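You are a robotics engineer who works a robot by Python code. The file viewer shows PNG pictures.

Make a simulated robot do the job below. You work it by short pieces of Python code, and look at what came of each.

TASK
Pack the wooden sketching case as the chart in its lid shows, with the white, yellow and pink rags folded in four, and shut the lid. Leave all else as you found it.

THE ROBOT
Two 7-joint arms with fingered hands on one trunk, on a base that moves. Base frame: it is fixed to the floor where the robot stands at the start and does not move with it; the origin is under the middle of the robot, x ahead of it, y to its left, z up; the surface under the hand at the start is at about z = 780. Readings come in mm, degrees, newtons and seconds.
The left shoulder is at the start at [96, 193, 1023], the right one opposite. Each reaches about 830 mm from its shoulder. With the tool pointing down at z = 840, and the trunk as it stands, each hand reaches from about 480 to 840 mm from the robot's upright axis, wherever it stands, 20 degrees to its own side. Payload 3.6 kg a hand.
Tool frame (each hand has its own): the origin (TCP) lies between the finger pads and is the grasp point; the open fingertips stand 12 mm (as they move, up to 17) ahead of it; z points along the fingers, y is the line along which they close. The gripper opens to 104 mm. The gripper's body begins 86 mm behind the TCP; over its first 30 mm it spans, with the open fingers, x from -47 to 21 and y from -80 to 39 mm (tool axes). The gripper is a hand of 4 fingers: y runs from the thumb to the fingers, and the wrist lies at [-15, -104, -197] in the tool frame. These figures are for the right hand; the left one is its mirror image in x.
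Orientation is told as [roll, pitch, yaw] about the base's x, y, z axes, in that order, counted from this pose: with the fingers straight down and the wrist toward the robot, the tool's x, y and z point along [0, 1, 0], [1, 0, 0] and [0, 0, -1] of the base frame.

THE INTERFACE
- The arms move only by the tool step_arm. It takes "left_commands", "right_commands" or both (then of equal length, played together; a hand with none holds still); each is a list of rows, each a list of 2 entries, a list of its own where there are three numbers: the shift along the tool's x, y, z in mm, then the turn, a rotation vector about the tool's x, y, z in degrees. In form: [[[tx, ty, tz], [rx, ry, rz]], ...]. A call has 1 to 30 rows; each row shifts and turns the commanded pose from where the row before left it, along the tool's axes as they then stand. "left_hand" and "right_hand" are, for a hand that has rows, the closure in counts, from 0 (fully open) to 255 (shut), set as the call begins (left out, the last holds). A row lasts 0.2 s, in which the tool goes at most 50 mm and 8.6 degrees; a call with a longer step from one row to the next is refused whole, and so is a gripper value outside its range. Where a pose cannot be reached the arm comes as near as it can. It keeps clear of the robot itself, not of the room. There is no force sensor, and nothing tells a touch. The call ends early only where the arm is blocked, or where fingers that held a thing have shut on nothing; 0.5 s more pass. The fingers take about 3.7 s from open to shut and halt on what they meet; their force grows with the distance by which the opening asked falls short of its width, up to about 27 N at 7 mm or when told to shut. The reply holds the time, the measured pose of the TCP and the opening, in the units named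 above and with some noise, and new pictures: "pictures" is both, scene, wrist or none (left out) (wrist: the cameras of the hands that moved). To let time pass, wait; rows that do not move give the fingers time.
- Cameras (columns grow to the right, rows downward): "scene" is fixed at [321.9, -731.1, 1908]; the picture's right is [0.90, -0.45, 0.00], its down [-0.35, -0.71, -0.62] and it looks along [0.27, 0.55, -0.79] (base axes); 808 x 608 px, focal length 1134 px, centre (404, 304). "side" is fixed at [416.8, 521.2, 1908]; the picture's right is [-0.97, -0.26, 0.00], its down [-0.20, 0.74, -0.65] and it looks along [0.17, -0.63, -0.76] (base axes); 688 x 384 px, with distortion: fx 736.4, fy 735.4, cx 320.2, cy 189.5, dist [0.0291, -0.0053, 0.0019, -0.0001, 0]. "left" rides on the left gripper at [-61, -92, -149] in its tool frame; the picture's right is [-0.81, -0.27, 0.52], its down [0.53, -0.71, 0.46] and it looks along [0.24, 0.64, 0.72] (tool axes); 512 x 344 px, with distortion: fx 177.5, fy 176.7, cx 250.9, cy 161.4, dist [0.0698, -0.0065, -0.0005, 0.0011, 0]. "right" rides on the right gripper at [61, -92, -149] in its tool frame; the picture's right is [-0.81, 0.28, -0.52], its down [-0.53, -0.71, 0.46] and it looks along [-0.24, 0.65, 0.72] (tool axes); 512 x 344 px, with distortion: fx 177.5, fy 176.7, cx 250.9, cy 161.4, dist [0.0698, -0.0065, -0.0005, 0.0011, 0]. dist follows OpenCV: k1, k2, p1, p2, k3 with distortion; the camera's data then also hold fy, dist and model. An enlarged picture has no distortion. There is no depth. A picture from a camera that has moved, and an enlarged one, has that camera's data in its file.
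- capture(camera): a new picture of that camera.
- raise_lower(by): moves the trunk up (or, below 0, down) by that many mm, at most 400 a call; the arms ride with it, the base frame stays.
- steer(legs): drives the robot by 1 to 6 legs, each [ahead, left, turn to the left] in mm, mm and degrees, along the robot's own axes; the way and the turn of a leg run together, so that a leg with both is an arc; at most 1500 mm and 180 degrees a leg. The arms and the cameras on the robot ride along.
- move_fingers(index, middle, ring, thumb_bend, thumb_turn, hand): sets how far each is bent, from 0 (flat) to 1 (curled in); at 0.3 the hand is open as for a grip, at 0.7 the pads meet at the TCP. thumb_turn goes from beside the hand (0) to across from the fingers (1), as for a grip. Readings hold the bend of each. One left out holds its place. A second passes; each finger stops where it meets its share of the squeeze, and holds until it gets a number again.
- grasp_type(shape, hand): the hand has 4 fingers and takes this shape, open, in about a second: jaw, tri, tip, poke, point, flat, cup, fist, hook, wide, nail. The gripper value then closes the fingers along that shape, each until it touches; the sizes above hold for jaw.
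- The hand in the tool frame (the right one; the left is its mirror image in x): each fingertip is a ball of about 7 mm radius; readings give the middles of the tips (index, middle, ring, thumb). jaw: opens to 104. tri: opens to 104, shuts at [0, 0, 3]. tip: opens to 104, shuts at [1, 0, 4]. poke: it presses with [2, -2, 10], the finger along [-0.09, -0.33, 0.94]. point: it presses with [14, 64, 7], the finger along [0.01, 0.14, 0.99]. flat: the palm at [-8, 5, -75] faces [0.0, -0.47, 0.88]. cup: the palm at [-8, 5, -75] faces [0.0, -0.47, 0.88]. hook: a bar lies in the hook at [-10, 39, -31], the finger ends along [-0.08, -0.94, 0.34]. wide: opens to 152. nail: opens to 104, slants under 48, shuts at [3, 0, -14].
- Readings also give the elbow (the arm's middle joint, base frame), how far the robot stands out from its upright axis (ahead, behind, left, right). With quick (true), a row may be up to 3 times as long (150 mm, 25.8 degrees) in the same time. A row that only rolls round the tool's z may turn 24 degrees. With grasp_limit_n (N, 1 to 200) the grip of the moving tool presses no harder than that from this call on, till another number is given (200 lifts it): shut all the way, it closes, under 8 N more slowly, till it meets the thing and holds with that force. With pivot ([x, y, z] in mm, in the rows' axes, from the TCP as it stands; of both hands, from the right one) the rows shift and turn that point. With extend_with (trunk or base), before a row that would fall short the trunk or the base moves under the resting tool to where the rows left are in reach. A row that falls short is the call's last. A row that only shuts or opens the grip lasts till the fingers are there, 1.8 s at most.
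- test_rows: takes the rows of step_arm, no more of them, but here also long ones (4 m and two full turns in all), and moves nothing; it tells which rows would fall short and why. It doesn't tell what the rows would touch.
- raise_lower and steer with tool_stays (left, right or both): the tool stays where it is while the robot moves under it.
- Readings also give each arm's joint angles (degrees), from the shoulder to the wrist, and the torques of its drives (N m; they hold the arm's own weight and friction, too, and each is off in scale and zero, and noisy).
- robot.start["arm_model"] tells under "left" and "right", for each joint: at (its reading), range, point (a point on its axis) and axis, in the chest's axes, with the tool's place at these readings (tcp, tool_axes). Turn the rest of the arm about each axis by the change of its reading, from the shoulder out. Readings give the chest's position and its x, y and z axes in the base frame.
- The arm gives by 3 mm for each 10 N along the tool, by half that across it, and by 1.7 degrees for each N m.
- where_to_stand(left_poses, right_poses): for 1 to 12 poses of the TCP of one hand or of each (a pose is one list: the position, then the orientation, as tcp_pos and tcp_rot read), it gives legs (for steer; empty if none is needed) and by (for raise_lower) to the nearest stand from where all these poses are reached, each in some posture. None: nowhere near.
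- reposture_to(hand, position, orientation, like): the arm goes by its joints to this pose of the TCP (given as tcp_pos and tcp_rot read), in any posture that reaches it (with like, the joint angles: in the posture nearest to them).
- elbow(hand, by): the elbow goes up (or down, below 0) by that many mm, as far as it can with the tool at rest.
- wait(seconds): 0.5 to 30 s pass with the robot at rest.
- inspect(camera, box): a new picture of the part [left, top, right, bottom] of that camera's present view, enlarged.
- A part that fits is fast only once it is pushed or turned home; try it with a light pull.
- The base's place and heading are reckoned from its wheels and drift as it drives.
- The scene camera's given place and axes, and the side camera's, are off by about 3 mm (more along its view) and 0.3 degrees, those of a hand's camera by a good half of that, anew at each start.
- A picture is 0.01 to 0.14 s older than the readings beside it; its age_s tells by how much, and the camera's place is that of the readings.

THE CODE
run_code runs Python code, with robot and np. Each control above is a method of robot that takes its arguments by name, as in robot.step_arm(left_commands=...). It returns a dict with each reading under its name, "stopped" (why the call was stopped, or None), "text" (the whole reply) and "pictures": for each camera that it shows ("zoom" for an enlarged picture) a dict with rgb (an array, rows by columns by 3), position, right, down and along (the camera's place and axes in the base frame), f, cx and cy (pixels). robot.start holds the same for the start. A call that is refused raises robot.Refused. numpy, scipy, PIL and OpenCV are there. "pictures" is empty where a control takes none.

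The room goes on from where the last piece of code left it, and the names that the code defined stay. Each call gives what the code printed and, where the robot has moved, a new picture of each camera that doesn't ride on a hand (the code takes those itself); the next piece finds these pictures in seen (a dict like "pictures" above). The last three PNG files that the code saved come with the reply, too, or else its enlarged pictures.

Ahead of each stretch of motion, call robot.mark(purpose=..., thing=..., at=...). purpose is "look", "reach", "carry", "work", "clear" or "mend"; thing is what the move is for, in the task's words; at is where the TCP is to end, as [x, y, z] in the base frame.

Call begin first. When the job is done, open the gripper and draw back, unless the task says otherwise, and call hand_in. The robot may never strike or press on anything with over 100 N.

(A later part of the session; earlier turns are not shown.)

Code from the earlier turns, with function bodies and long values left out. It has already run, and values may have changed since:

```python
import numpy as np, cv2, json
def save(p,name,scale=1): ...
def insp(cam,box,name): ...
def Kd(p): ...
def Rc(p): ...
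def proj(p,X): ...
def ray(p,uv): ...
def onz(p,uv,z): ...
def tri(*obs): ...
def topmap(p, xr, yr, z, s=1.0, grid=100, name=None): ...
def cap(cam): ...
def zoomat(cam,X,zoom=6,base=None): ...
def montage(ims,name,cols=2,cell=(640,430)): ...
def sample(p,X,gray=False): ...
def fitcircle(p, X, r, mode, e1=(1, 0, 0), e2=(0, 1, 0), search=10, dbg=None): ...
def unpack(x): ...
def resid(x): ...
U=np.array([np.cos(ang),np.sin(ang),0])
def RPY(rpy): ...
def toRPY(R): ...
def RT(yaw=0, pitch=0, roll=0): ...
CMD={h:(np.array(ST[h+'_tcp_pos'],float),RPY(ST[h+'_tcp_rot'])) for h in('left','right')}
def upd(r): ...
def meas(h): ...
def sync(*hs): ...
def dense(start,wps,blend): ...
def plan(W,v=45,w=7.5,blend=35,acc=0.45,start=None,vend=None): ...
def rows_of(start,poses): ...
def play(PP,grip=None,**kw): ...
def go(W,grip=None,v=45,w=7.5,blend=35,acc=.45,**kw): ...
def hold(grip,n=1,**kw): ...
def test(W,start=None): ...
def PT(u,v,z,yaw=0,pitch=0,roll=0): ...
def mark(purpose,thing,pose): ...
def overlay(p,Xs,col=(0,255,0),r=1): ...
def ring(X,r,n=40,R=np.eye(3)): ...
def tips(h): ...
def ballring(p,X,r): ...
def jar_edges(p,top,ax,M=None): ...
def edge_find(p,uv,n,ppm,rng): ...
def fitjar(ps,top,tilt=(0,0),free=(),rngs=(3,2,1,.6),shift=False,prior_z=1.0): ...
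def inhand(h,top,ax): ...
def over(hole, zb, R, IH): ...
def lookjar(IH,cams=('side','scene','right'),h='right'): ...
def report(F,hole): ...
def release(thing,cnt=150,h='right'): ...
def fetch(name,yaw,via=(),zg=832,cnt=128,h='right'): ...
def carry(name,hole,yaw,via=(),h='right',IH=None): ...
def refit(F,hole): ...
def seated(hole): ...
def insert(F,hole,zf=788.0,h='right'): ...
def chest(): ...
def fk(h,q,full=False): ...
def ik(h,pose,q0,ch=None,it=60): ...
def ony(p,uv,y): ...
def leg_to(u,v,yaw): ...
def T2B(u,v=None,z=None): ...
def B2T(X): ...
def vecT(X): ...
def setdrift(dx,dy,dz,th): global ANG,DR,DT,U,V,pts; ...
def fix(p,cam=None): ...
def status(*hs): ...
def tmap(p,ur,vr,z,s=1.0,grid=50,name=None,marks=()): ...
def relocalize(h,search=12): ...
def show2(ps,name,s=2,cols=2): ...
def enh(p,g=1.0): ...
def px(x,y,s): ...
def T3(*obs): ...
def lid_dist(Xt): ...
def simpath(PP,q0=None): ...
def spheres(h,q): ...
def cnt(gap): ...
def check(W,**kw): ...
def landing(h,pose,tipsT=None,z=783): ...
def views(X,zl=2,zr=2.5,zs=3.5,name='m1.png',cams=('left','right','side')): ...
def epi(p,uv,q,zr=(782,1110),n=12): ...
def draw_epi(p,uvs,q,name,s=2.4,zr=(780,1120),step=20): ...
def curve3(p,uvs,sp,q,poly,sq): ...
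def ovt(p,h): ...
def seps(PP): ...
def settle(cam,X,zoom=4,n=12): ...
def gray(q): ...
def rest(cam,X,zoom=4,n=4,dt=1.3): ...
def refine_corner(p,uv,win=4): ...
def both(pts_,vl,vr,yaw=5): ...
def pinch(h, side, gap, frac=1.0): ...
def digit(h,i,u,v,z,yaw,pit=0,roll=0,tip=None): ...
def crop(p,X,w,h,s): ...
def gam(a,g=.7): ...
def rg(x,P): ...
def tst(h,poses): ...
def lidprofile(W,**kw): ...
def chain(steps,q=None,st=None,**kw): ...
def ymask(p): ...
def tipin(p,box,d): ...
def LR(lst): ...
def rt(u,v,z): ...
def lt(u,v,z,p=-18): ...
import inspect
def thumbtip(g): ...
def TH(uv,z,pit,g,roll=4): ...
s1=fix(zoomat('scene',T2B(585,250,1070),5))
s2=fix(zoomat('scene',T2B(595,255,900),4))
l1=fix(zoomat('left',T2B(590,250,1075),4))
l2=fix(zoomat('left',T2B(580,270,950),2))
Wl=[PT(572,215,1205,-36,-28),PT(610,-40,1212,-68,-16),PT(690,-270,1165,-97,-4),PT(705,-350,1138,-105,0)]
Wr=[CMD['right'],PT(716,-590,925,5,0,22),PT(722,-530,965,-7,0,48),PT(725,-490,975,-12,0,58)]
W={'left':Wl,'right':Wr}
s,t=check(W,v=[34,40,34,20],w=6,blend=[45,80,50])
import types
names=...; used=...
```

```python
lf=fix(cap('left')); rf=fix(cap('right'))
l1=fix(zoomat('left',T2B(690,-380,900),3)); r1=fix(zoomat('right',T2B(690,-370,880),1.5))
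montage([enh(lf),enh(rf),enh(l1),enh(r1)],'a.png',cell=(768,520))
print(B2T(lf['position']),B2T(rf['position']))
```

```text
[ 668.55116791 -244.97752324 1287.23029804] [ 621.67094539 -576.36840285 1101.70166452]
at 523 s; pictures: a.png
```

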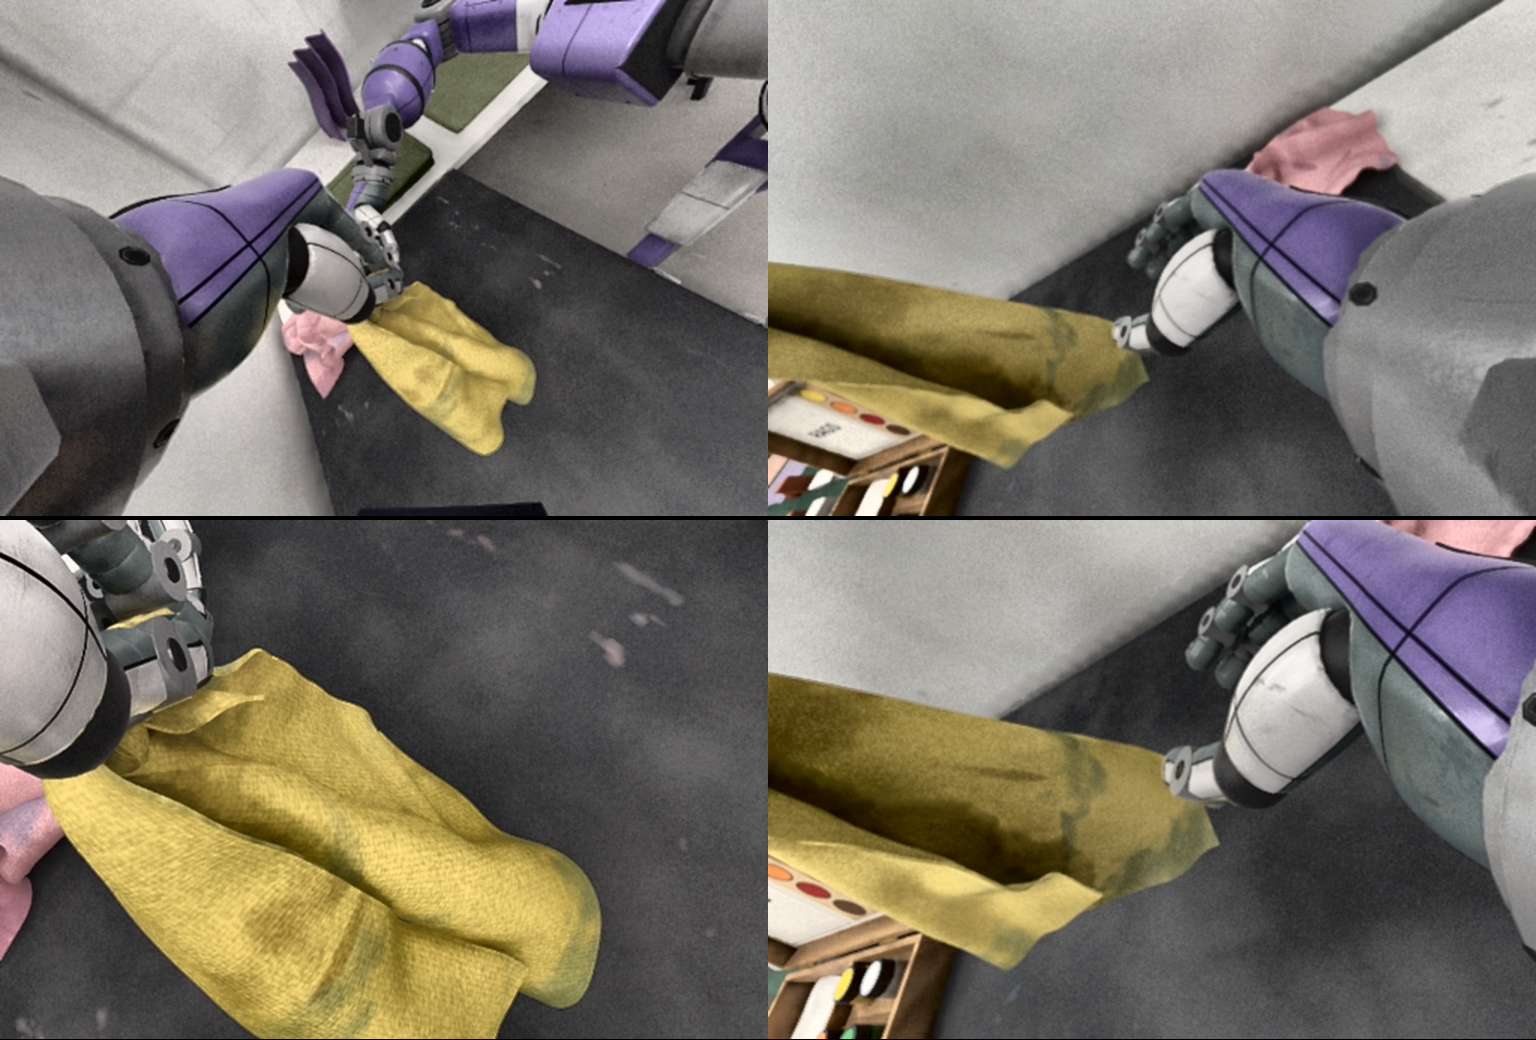

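```python
def epi(p,uv,q,zs,col=(255,0,0),im=None,lab=True):
    o_,d_=ray(p,uv); im=np.ascontiguousarray(np.asarray(q['rgb']).astype(np.uint8)) if im is None else im
    for z_ in zs:
        X_=o_+d_*((z_-o_[2])/d_[2]); w_=proj(q,X_)
        cv2.circle(im,(int(round(w_[0])),int(round(w_[1]))),1,col,-1)
        if lab and z_%40==0: cv2.putText(im,str(int(z_)),(int(w_[0])+2,int(w_[1])-2),0,0.3,col,1)
    return im
sr=768/r1['rgb'].shape[1]; sl=768/l1['rgb'].shape[1]; print(sr,sl)
im=None
for uv,col in [((332,378),(255,0,0)),((450,325),(0,255,0)),((242,449),(0,128,255)),((282,352),(255,0,255))]:
    im=epi(r1,px(*uv,sr),l1,range(780,1000,10),col,im)
r2=fix(zoomat('right',T2B(680,-390,900),3))
montage([im,enh(r2)],'a.png',cell=(900,610))
```

```text
1.5 1.5
at 523 s; pictures: a.png
```

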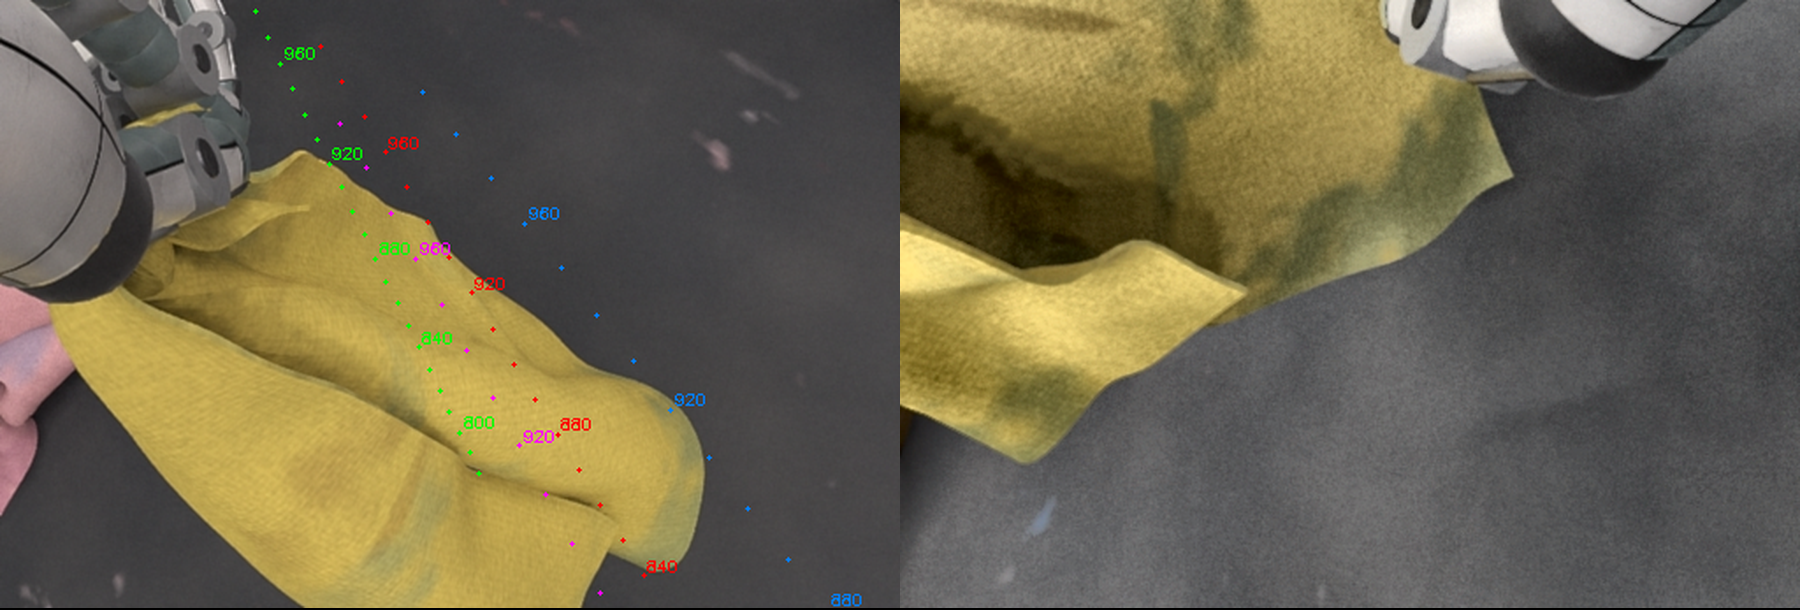

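```python
k=900/512
Bc=T3((r2,px(348,291,k)),(l1,px(428,222,k)))
Kk=T3((r2,px(243,243,k)),(l1,px(391,210,k)))
Bt=T3((r2,px(126,463,k)),(l1,px(700,440,k)))
l2=fix(zoomat('left',Bc,6)); r3=fix(zoomat('right',Bc,5)); r4=fix(zoomat('right',T2B(690,-370,1020),2))
d1=fix(zoomat('side',Bc,5))
montage([enh(l2),enh(r3),enh(r4),d1],'a.png',cell=(768,520))
print(proj(d1,Bc)*768/688)
```

```text
[ 677.6 -398.3  938.9] [0.8, 0.8]
[ 682.8 -397.9  967.3] [0.1, 0.1]
[ 662.7 -296.1  915.5] [0.5, 0.5]
[399.44209131 212.55777627]
at 523 s; pictures: a.png
```

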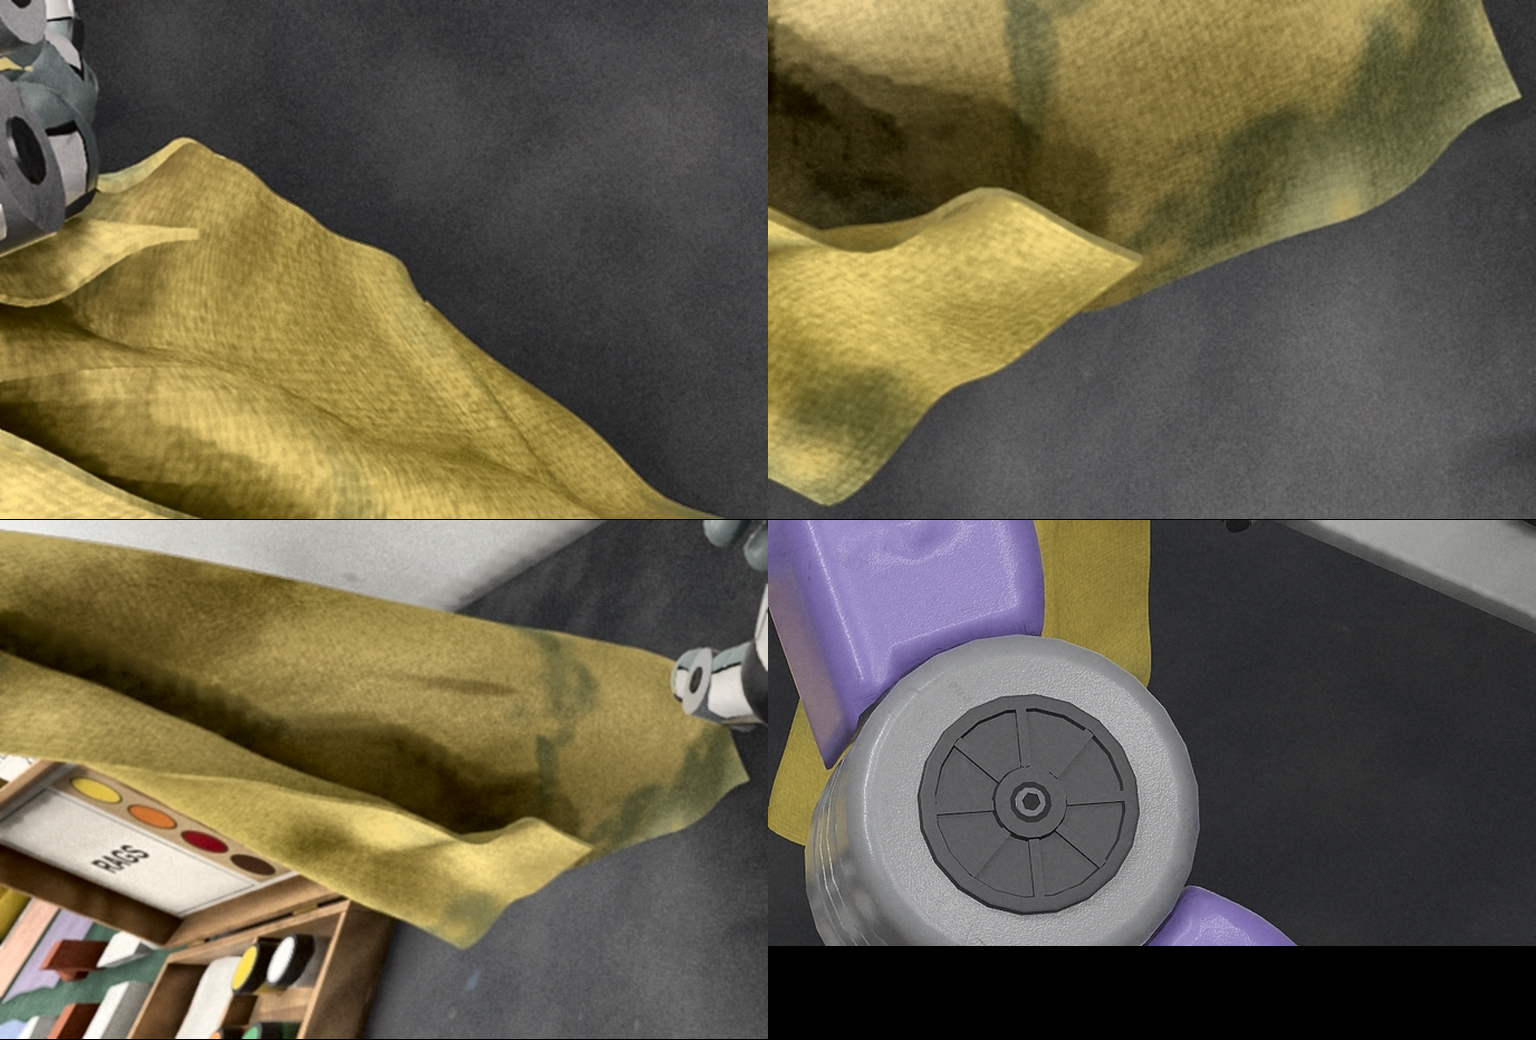

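```python
Bc=T3((r3,px(374,260,1.5)),(l2,px(427,302,1.5)))
G=PT(676,-381,948,4,0,65)
pre=(G[0]-G[1][:,2]*52,G[1])
print(B2T(pre[0]))
W={'right':[(G[0]-G[1][:,2]*85+6*U,G[1]),pre]}
s,t=check(W)
if 'short' not in t:
    mark('reach','yellow rag',G)
    go(W,{'right':cnt(34)},v=24,w=6,blend=20)
    status('right')
    r5=fix(zoomat('right',Bc,2.2)); l5=fix(zoomat('left',Bc,4)); d5=fix(zoomat('side',Bc,5)); r6=fix(zoomat('right',Bc,5))
    montage([enh(r5),enh(l5),d5,enh(r6)],'a.png',cell=(768,520))
    print(proj(r6,Bc)*1.5,proj(l5,Bc)*1.5)
```

```text
[ 680.1 -389.7  931.5] [1.1, 1.1]
[ 679.28748344 -428.01320347  969.97614961]
{'ik': 0, 'lid': 455, 'arms': 160, 'wall': 308, 'q': {'right': array([ -1.,  95.,  39., 126., 132., -24.,  33.])}, 'elb': {'right': array([ 345., -778., 1044.])}} every row is in reach
right T [ 679.2 -428.7  969.2] rpy [65.   0.   4.2] err [-0.1 -0.7 -0.7] [ 0.  -0.   0.2] gap 32.4 q [-0.1, 94.6, 37.9, 125.6, 132.8, -24.0, 32.2] elb [ 345. -778. 1044.]
t 525.0 stopped None
[375.65407985 262.68672781] [395.76387381 257.12372845]
at 525 s; pictures: scene, side, a.png
```

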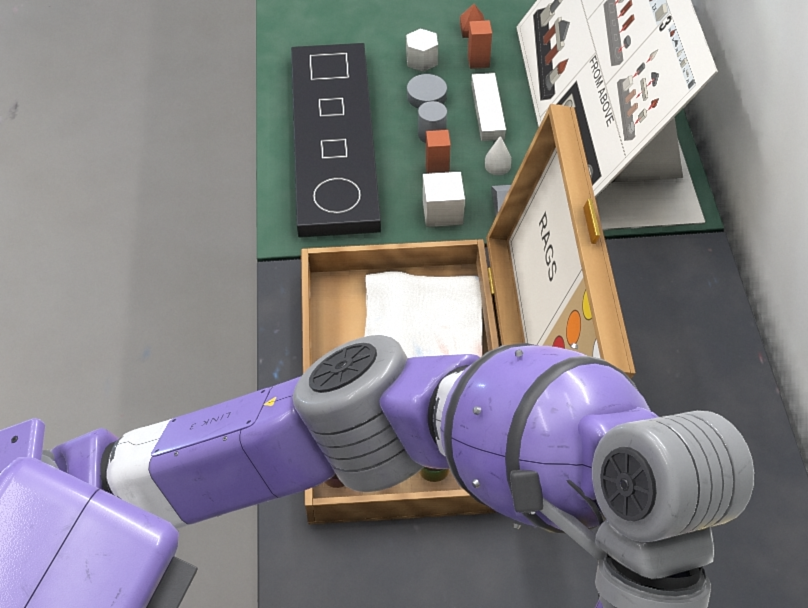

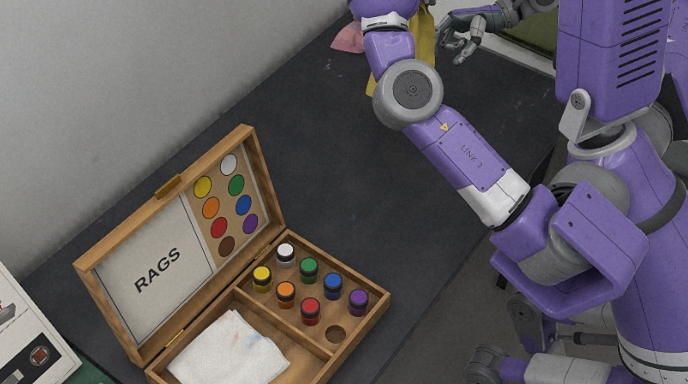

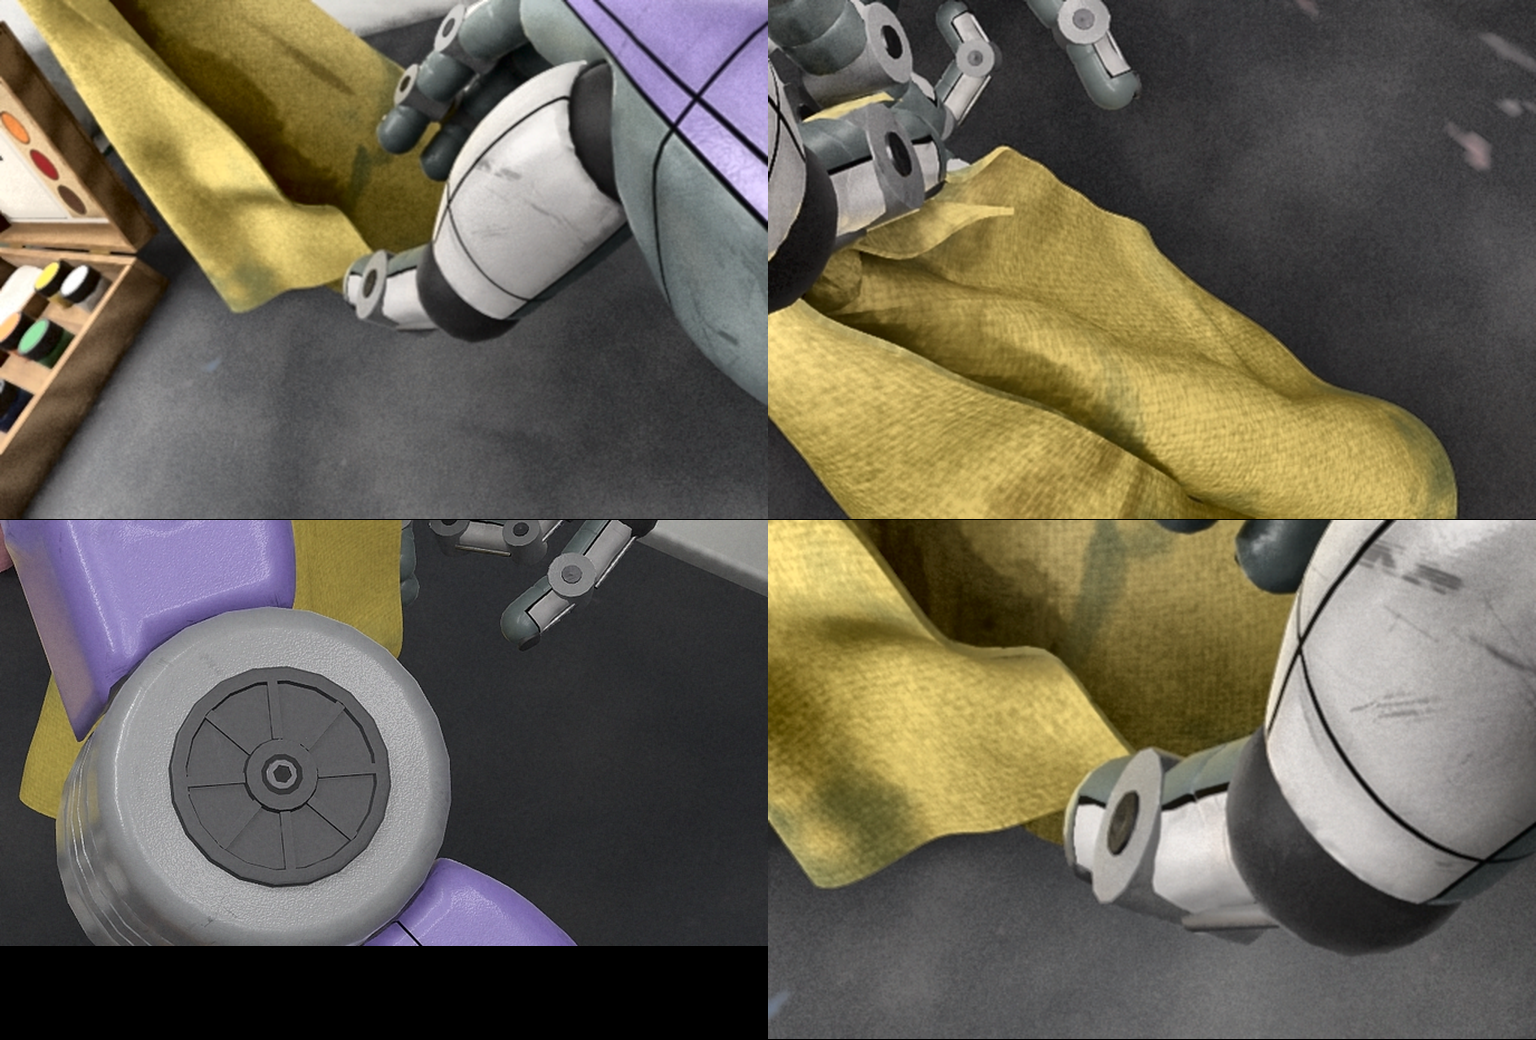

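```python
T3((r3,px(222,188,1.5)),(r6,px(284,133,1.5)))
T3((r3,px(374,260,1.5)),(r6,px(385,255,1.5)))
T3((r3,px(62,505,1.5)),(r6,px(55,367,1.5)))
T3((r3,px(182,386,1.5)),(r6,px(160,318,1.5)))
T3((r3,px(222,188,1.5)),(r6,px(284,133,1.5)),(l2,px(400,260,1.5)))
print([B2T(t_).round(1) for t_ in tips('right')])
```

```text
[ 687.2 -386.7  959.5] [0.3, 0.3]
[ 679.6 -394.6  935.5] [0.3, 0.3]
[ 663.1 -295.1  913.4] [0.9, 0.9]
[ 680.5 -306.   901.5] [0.3, 0.3]
[ 682.4 -389.6  962. ] [3.7, 2.8, 6.4]
[array([ 702.3, -418.9,  975.1]), array([ 704.1, -427.8,  959.4]), array([ 676.8, -490.1,  970.5]), array([ 654. , -428. ,  967.9])]
at 525 s; pictures: none, as the robot has not moved
```

```python
G=PT(681,-375,943,2,0,65)
go({'right':[G]},v=22)
status('right')
r5=fix(zoomat('right',G[0],2.6)); l5=fix(zoomat('left',G[0],4))
hold({'right':255},1,grasp_limit_n=200)
status('right')
r6=fix(zoomat('right',G[0],2.6)); l6=fix(zoomat('left',G[0],4))
montage([enh(r5),enh(l5),enh(r6),enh(l6)],'a.png',cell=(768,520))
```

```text
right T [ 681.5 -376.1  943.1] rpy [65.  -0.1  2. ] err [ 0.5 -1.1  0.1] [-0.  -0.1 -0. ] gap 32.4 q [-0.2, 107.9, 28.0, 131.7, 118.0, -2.9, 50.0] elb [ 387. -761. 1095.]
t 526.2 stopped None
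right T [ 681.5 -376.5  943. ] rpy [65.  0.  2.] err [ 0.5 -1.5  0. ] [-0.  0. -0.] gap 0.0 q [-0.1, 107.8, 27.9, 131.7, 118.0, -3.0, 50.0] elb [ 386. -761. 1095.]
t 528.5 stopped None
at 531 s; pictures: scene, side, a.png
```

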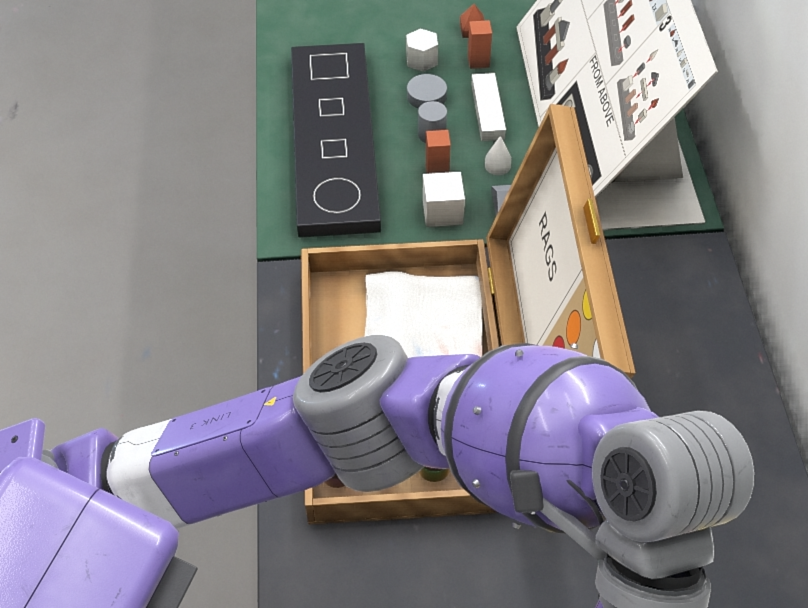

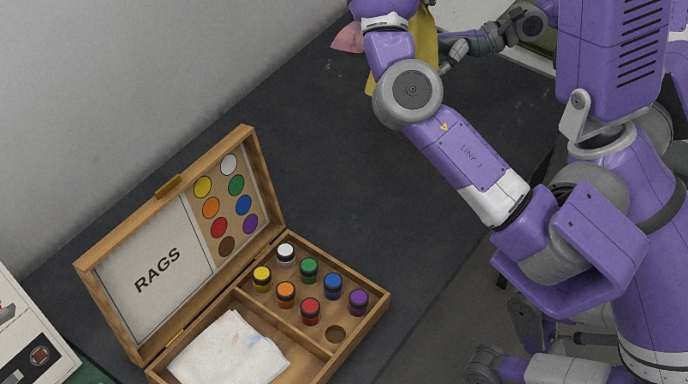

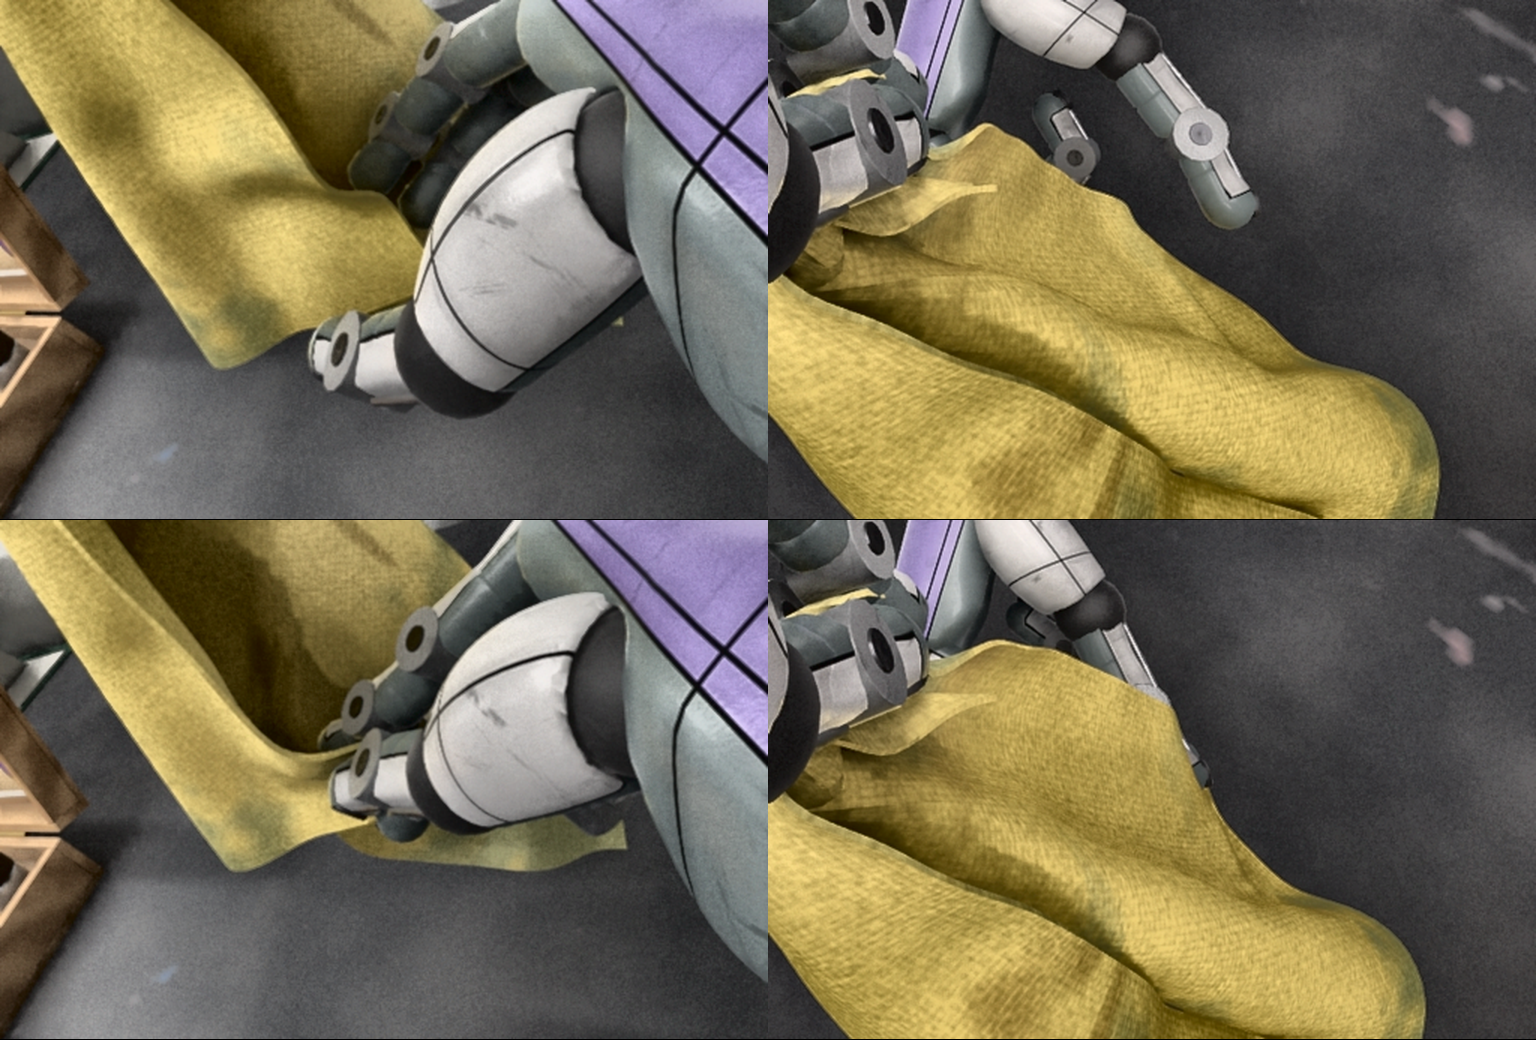

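```python
W={'left':[PT(735,-300,1130,-100,-12,8),PT(775,-262,1110,-95,-25,18)],'right':[PT(725,-450,1010,2,-5,40),PT(785,-462,1110,2,-12,8)]}
s,t=check(W,v=26,w=6,blend=60)
PP=plan(W,26,6,60); print([round(np.linalg.norm(a[0]-b[0])) for a,b in zip(PP['left'],PP['right'])])
if 'short' not in t and s['arms']>10 and s['lid']>5:
    mark('work','yellow rag',W['right'][-1])
    go(W,v=26,w=6,blend=60,acc=.3)
    status()
    lf=fix(cap('left')); rf=fix(cap('right')); d1=fix(zoomat('side',T2B(790,-360,950),2.5))
    l1=fix(zoomat('left',T2B(785,-400,1080),2))
    montage([lf,rf,d1,l1],'a.png',cell=(768,520))
```

```text
{'ik': 0, 'lid': 101, 'arms': 145, 'wall': 242, 'q': {'left': array([132.,  33., -55.,  81., 118., -70., -44.]), 'right': array([ 21., 141.,  34., 100., 115., -44.,  44.])}, 'elb': {'left': array([ 570.,   68., 1065.]), 'right': array([ 392., -650., 1262.])}} every row is in reach
[195, 187, 181, 180, 181, 182, 183, 185, 187, 193, 198, 200]
left T [ 773.6 -263.4 1110.6] rpy [ 17.8 -25.1 -95.1] err [-1.4 -1.4  0.6] [-0.   0.2 -0.2] gap 0.0 q [131.7, 32.8, -54.7, 80.7, 117.6, -70.1, -43.5] elb [ 571.   66. 1064.]
right T [ 785.2 -462.8 1109.9] rpy [  7.9 -12.1   2. ] err [ 0.2 -0.8 -0.1] [-0.1 -0.1 -0.1] gap 0.0 q [17.6, 137.7, 40.5, 100.3, 109.0, -48.8, 46.3] elb [ 401. -664. 1246.]
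t 533.9 stopped None
at 536 s; pictures: scene, side, a.png
```

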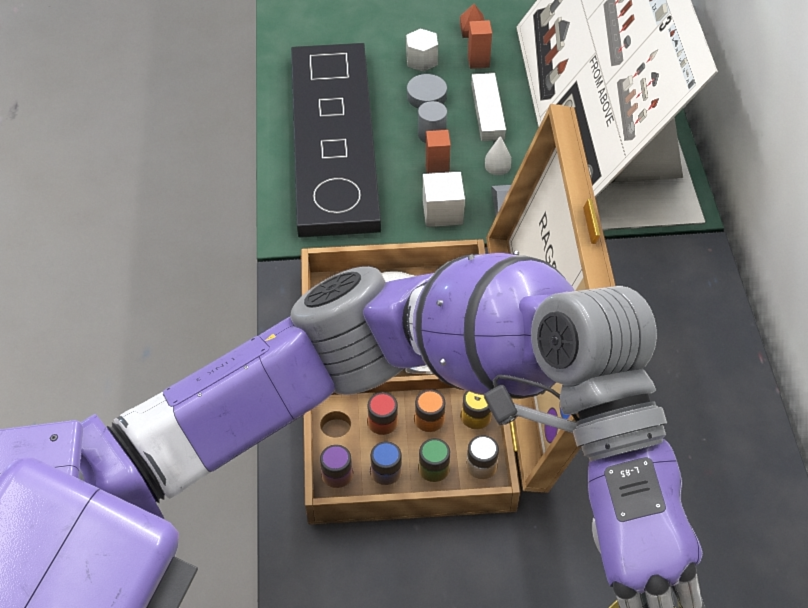

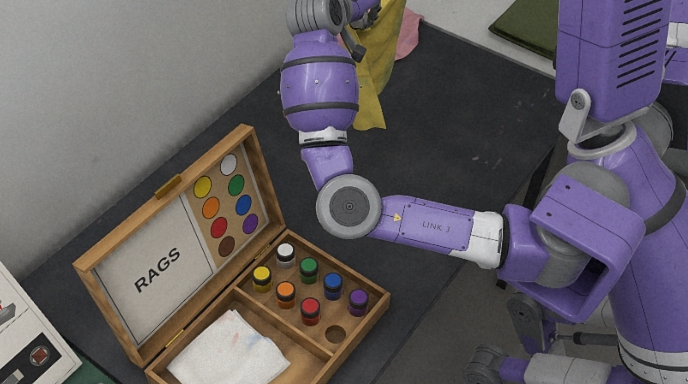

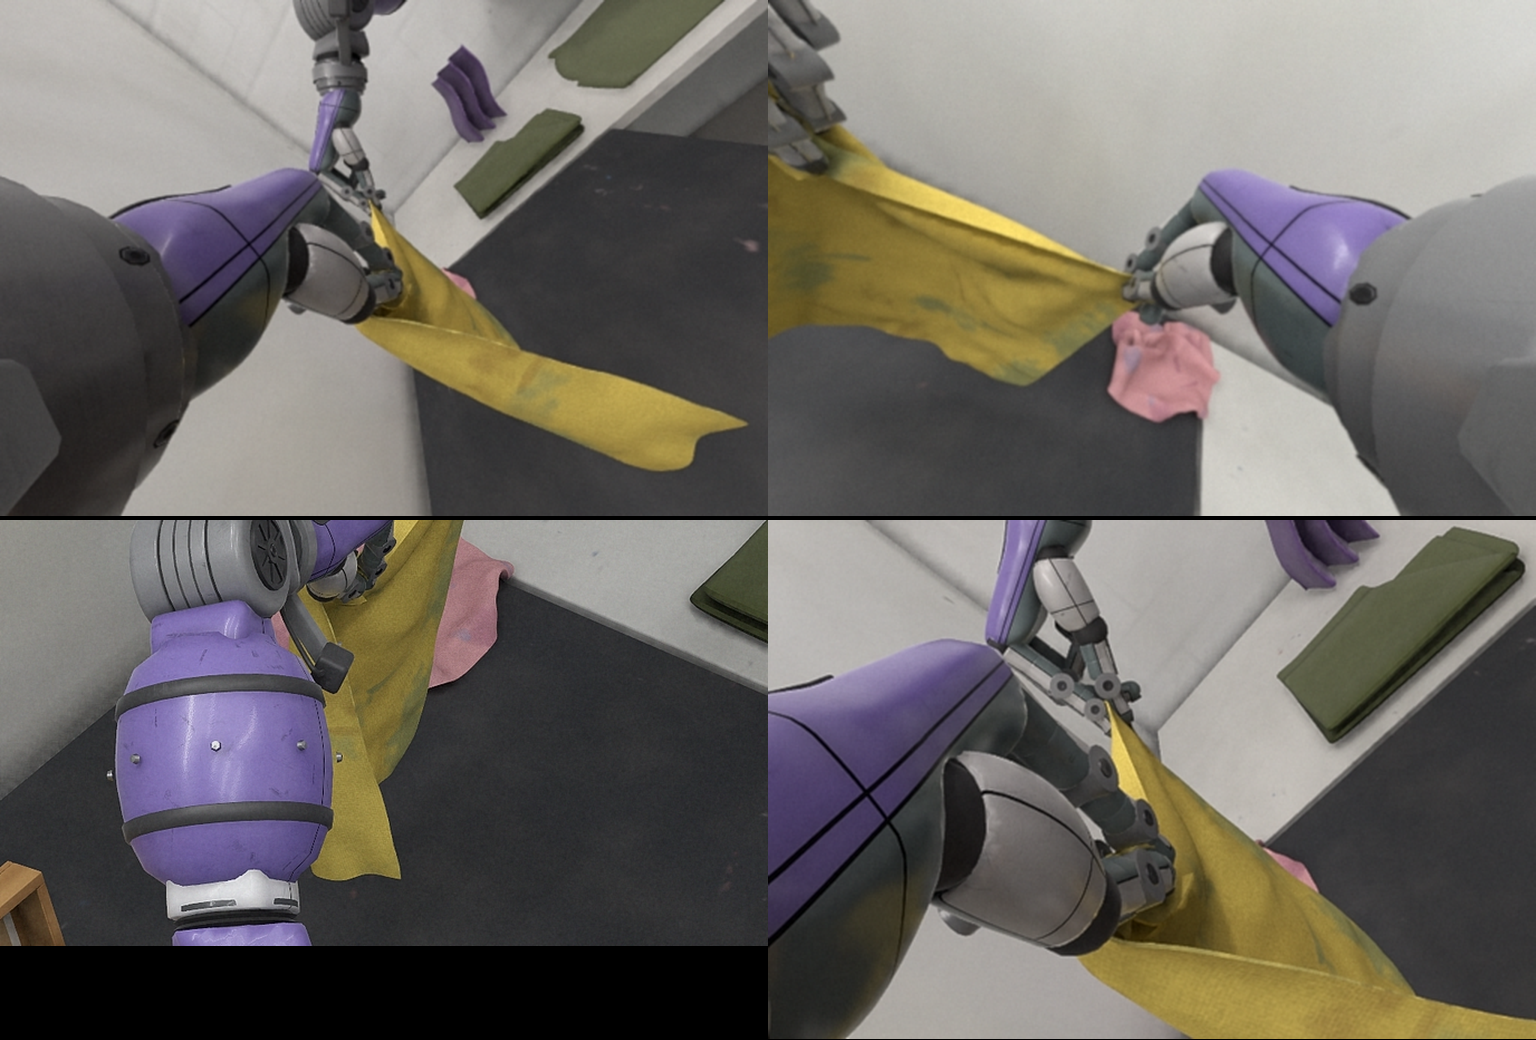

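```python
lf=fix(cap('left')); rf=fix(cap('right')); d1=fix(zoomat('side',T2B(790,-360,950),2.5))
l2=fix(zoomat('left',T2B(780,-230,900),1.6)); r2=fix(zoomat('right',T2B(790,-380,950),1.3))
montage([enh(l2),enh(r2),enh(d1),enh(lf)],'a.png',cell=(768,520))
s_d=768/688
Dc=T3((lf,px(745,425,1.5)),(d1,px(400,358,s_d)))
for z_ in (800,820,840): print(z_,B2T(onz(rf,px(260,385,1.5),z_)).round(),B2T(onz(d1,px(381,262,s_d),z_)).round(),B2T(onz(lf,px(685,468,1.5),z_)).round(),B2T(onz(d1,px(335,360,s_d),z_)).round())
```

```text
[ 687.4 -214.4  931. ] [2.4, 2.4]
800 [ 819. -426.  800.] [ 824. -412.  800.] [ 748. -249.  800.] [ 790. -299.  800.]
820 [ 812. -426.  820.] [ 813. -393.  820.] [ 745. -243.  820.] [ 780. -283.  820.]
840 [ 804. -426.  840.] [ 801. -374.  840.] [ 742. -236.  840.] [ 769. -266.  840.]
at 536 s; pictures: a.png
```

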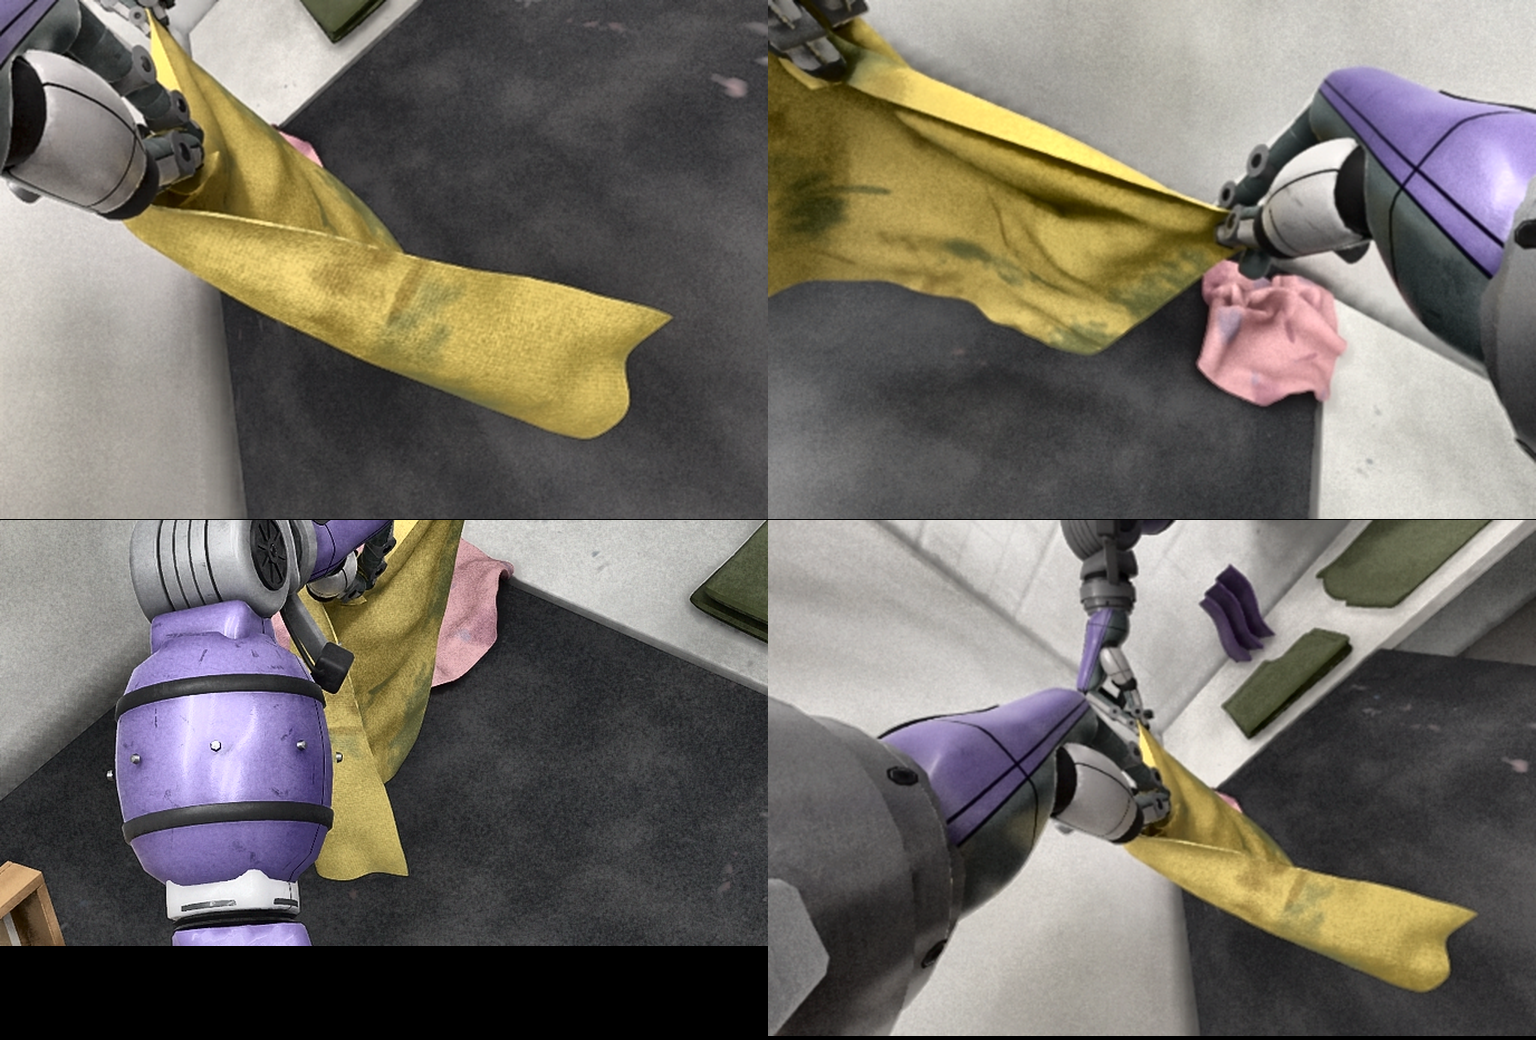

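```python
W1={'left':[PT(748,-305,1040,-90,-30,5)],'right':[PT(742,-432,1160,2,-10,10)]}
W2={'left':[PT(735,-262,1012,-62,-24,-22),PT(700,-232,975,-4,0,-60)],'right':[PT(725,-425,1174,2,-10,12),PT(715,-420,1178,2,-10,12)]}
chain([('a',W1),('b',W2)])
s,t=check({h:W1[h]+W2[h] for h in W1})
```

```text
a {'ik': 0, 'lid': 66, 'arms': 126, 'wall': 246, 'q': {'left': array([122.,  33., -57.,  89., 119., -62., -36.]), 'right': array([ 23., 140.,  45.,  99., 117., -57.,  46.])}, 'elb': {'left': array([ 573.,   67., 1016.]), 'right': array([ 382., -654., 1262.])}}
b {'ik': 0, 'lid': 63, 'arms': 130, 'wall': 276, 'q': {'left': array([122.,  66., -77., 128.,  79., -33.,  88.]), 'right': array([ 26., 139.,  47., 100., 120., -59.,  48.])}, 'elb': {'left': array([ 449.,  191., 1018.]), 'right': array([ 366., -656., 1265.])}}
{'ik': 0, 'lid': 63, 'arms': 130, 'wall': 247, 'q': {'left': array([122.,  66., -77., 128.,  79., -33.,  88.]), 'right': array([ 26., 139.,  47., 100., 120., -59.,  48.])}, 'elb': {'left': array([ 449.,  191., 1018.]), 'right': array([ 367., -656., 1265.])}} every row is in reach
at 536 s; pictures: scene, side
```

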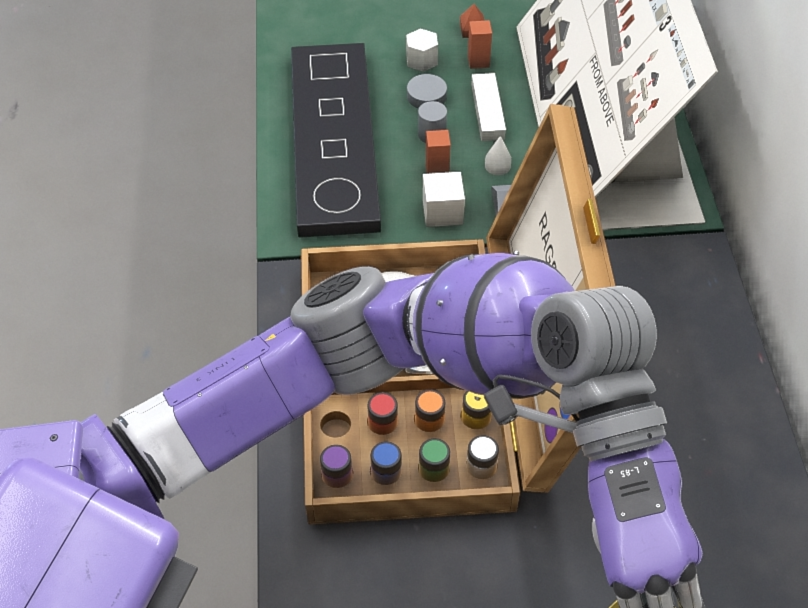

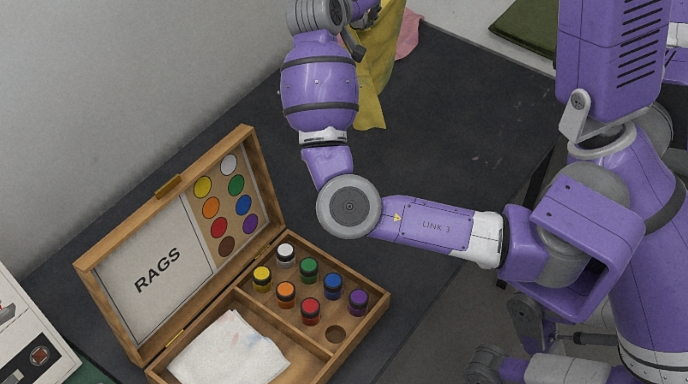

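```python
mark('mend','yellow rag',W2['left'][-1])
go(W1,v=30,w=7)
go(W2,{'left':cnt(36)},v=25,w=8,blend=40)
status()
rest('side',T2B(715,-380,930),3,n=4,dt=1.5)
X=T2B(715,-370,930)
l1=fix(zoomat('left',X,1.4)); r1=fix(zoomat('right',X,1.6)); d1=fix(zoomat('side',X,3)); s1=fix(zoomat('scene',X,2.5))
montage([enh(l1),enh(r1),d1,s1],'a.png',cell=(768,520))
```

```text
left T [ 699.4 -232.4  975.2] rpy [-60.1   0.   -4.2] err [-0.6 -0.4  0.2] [-0.1  0.  -0.2] gap 37.1 q [122.1, 66.2, -76.8, 128.4, 78.8, -32.8, 87.4] elb [ 450.  191. 1017.]
right T [ 715.1 -420.5 1177.9] rpy [ 11.8 -10.1   1.9] err [ 0.1 -0.5 -0.1] [-0.2 -0.  -0.2] gap 0.0 q [24.3, 137.9, 49.9, 100.6, 117.7, -61.1, 49.5] elb [ 372. -660. 1260.]
t 541.3 stopped None
change 4512 544.0
change 3949 546.3
change 4833 547.8
change 3081 549.3
at 550 s; pictures: scene, side, a.png
```

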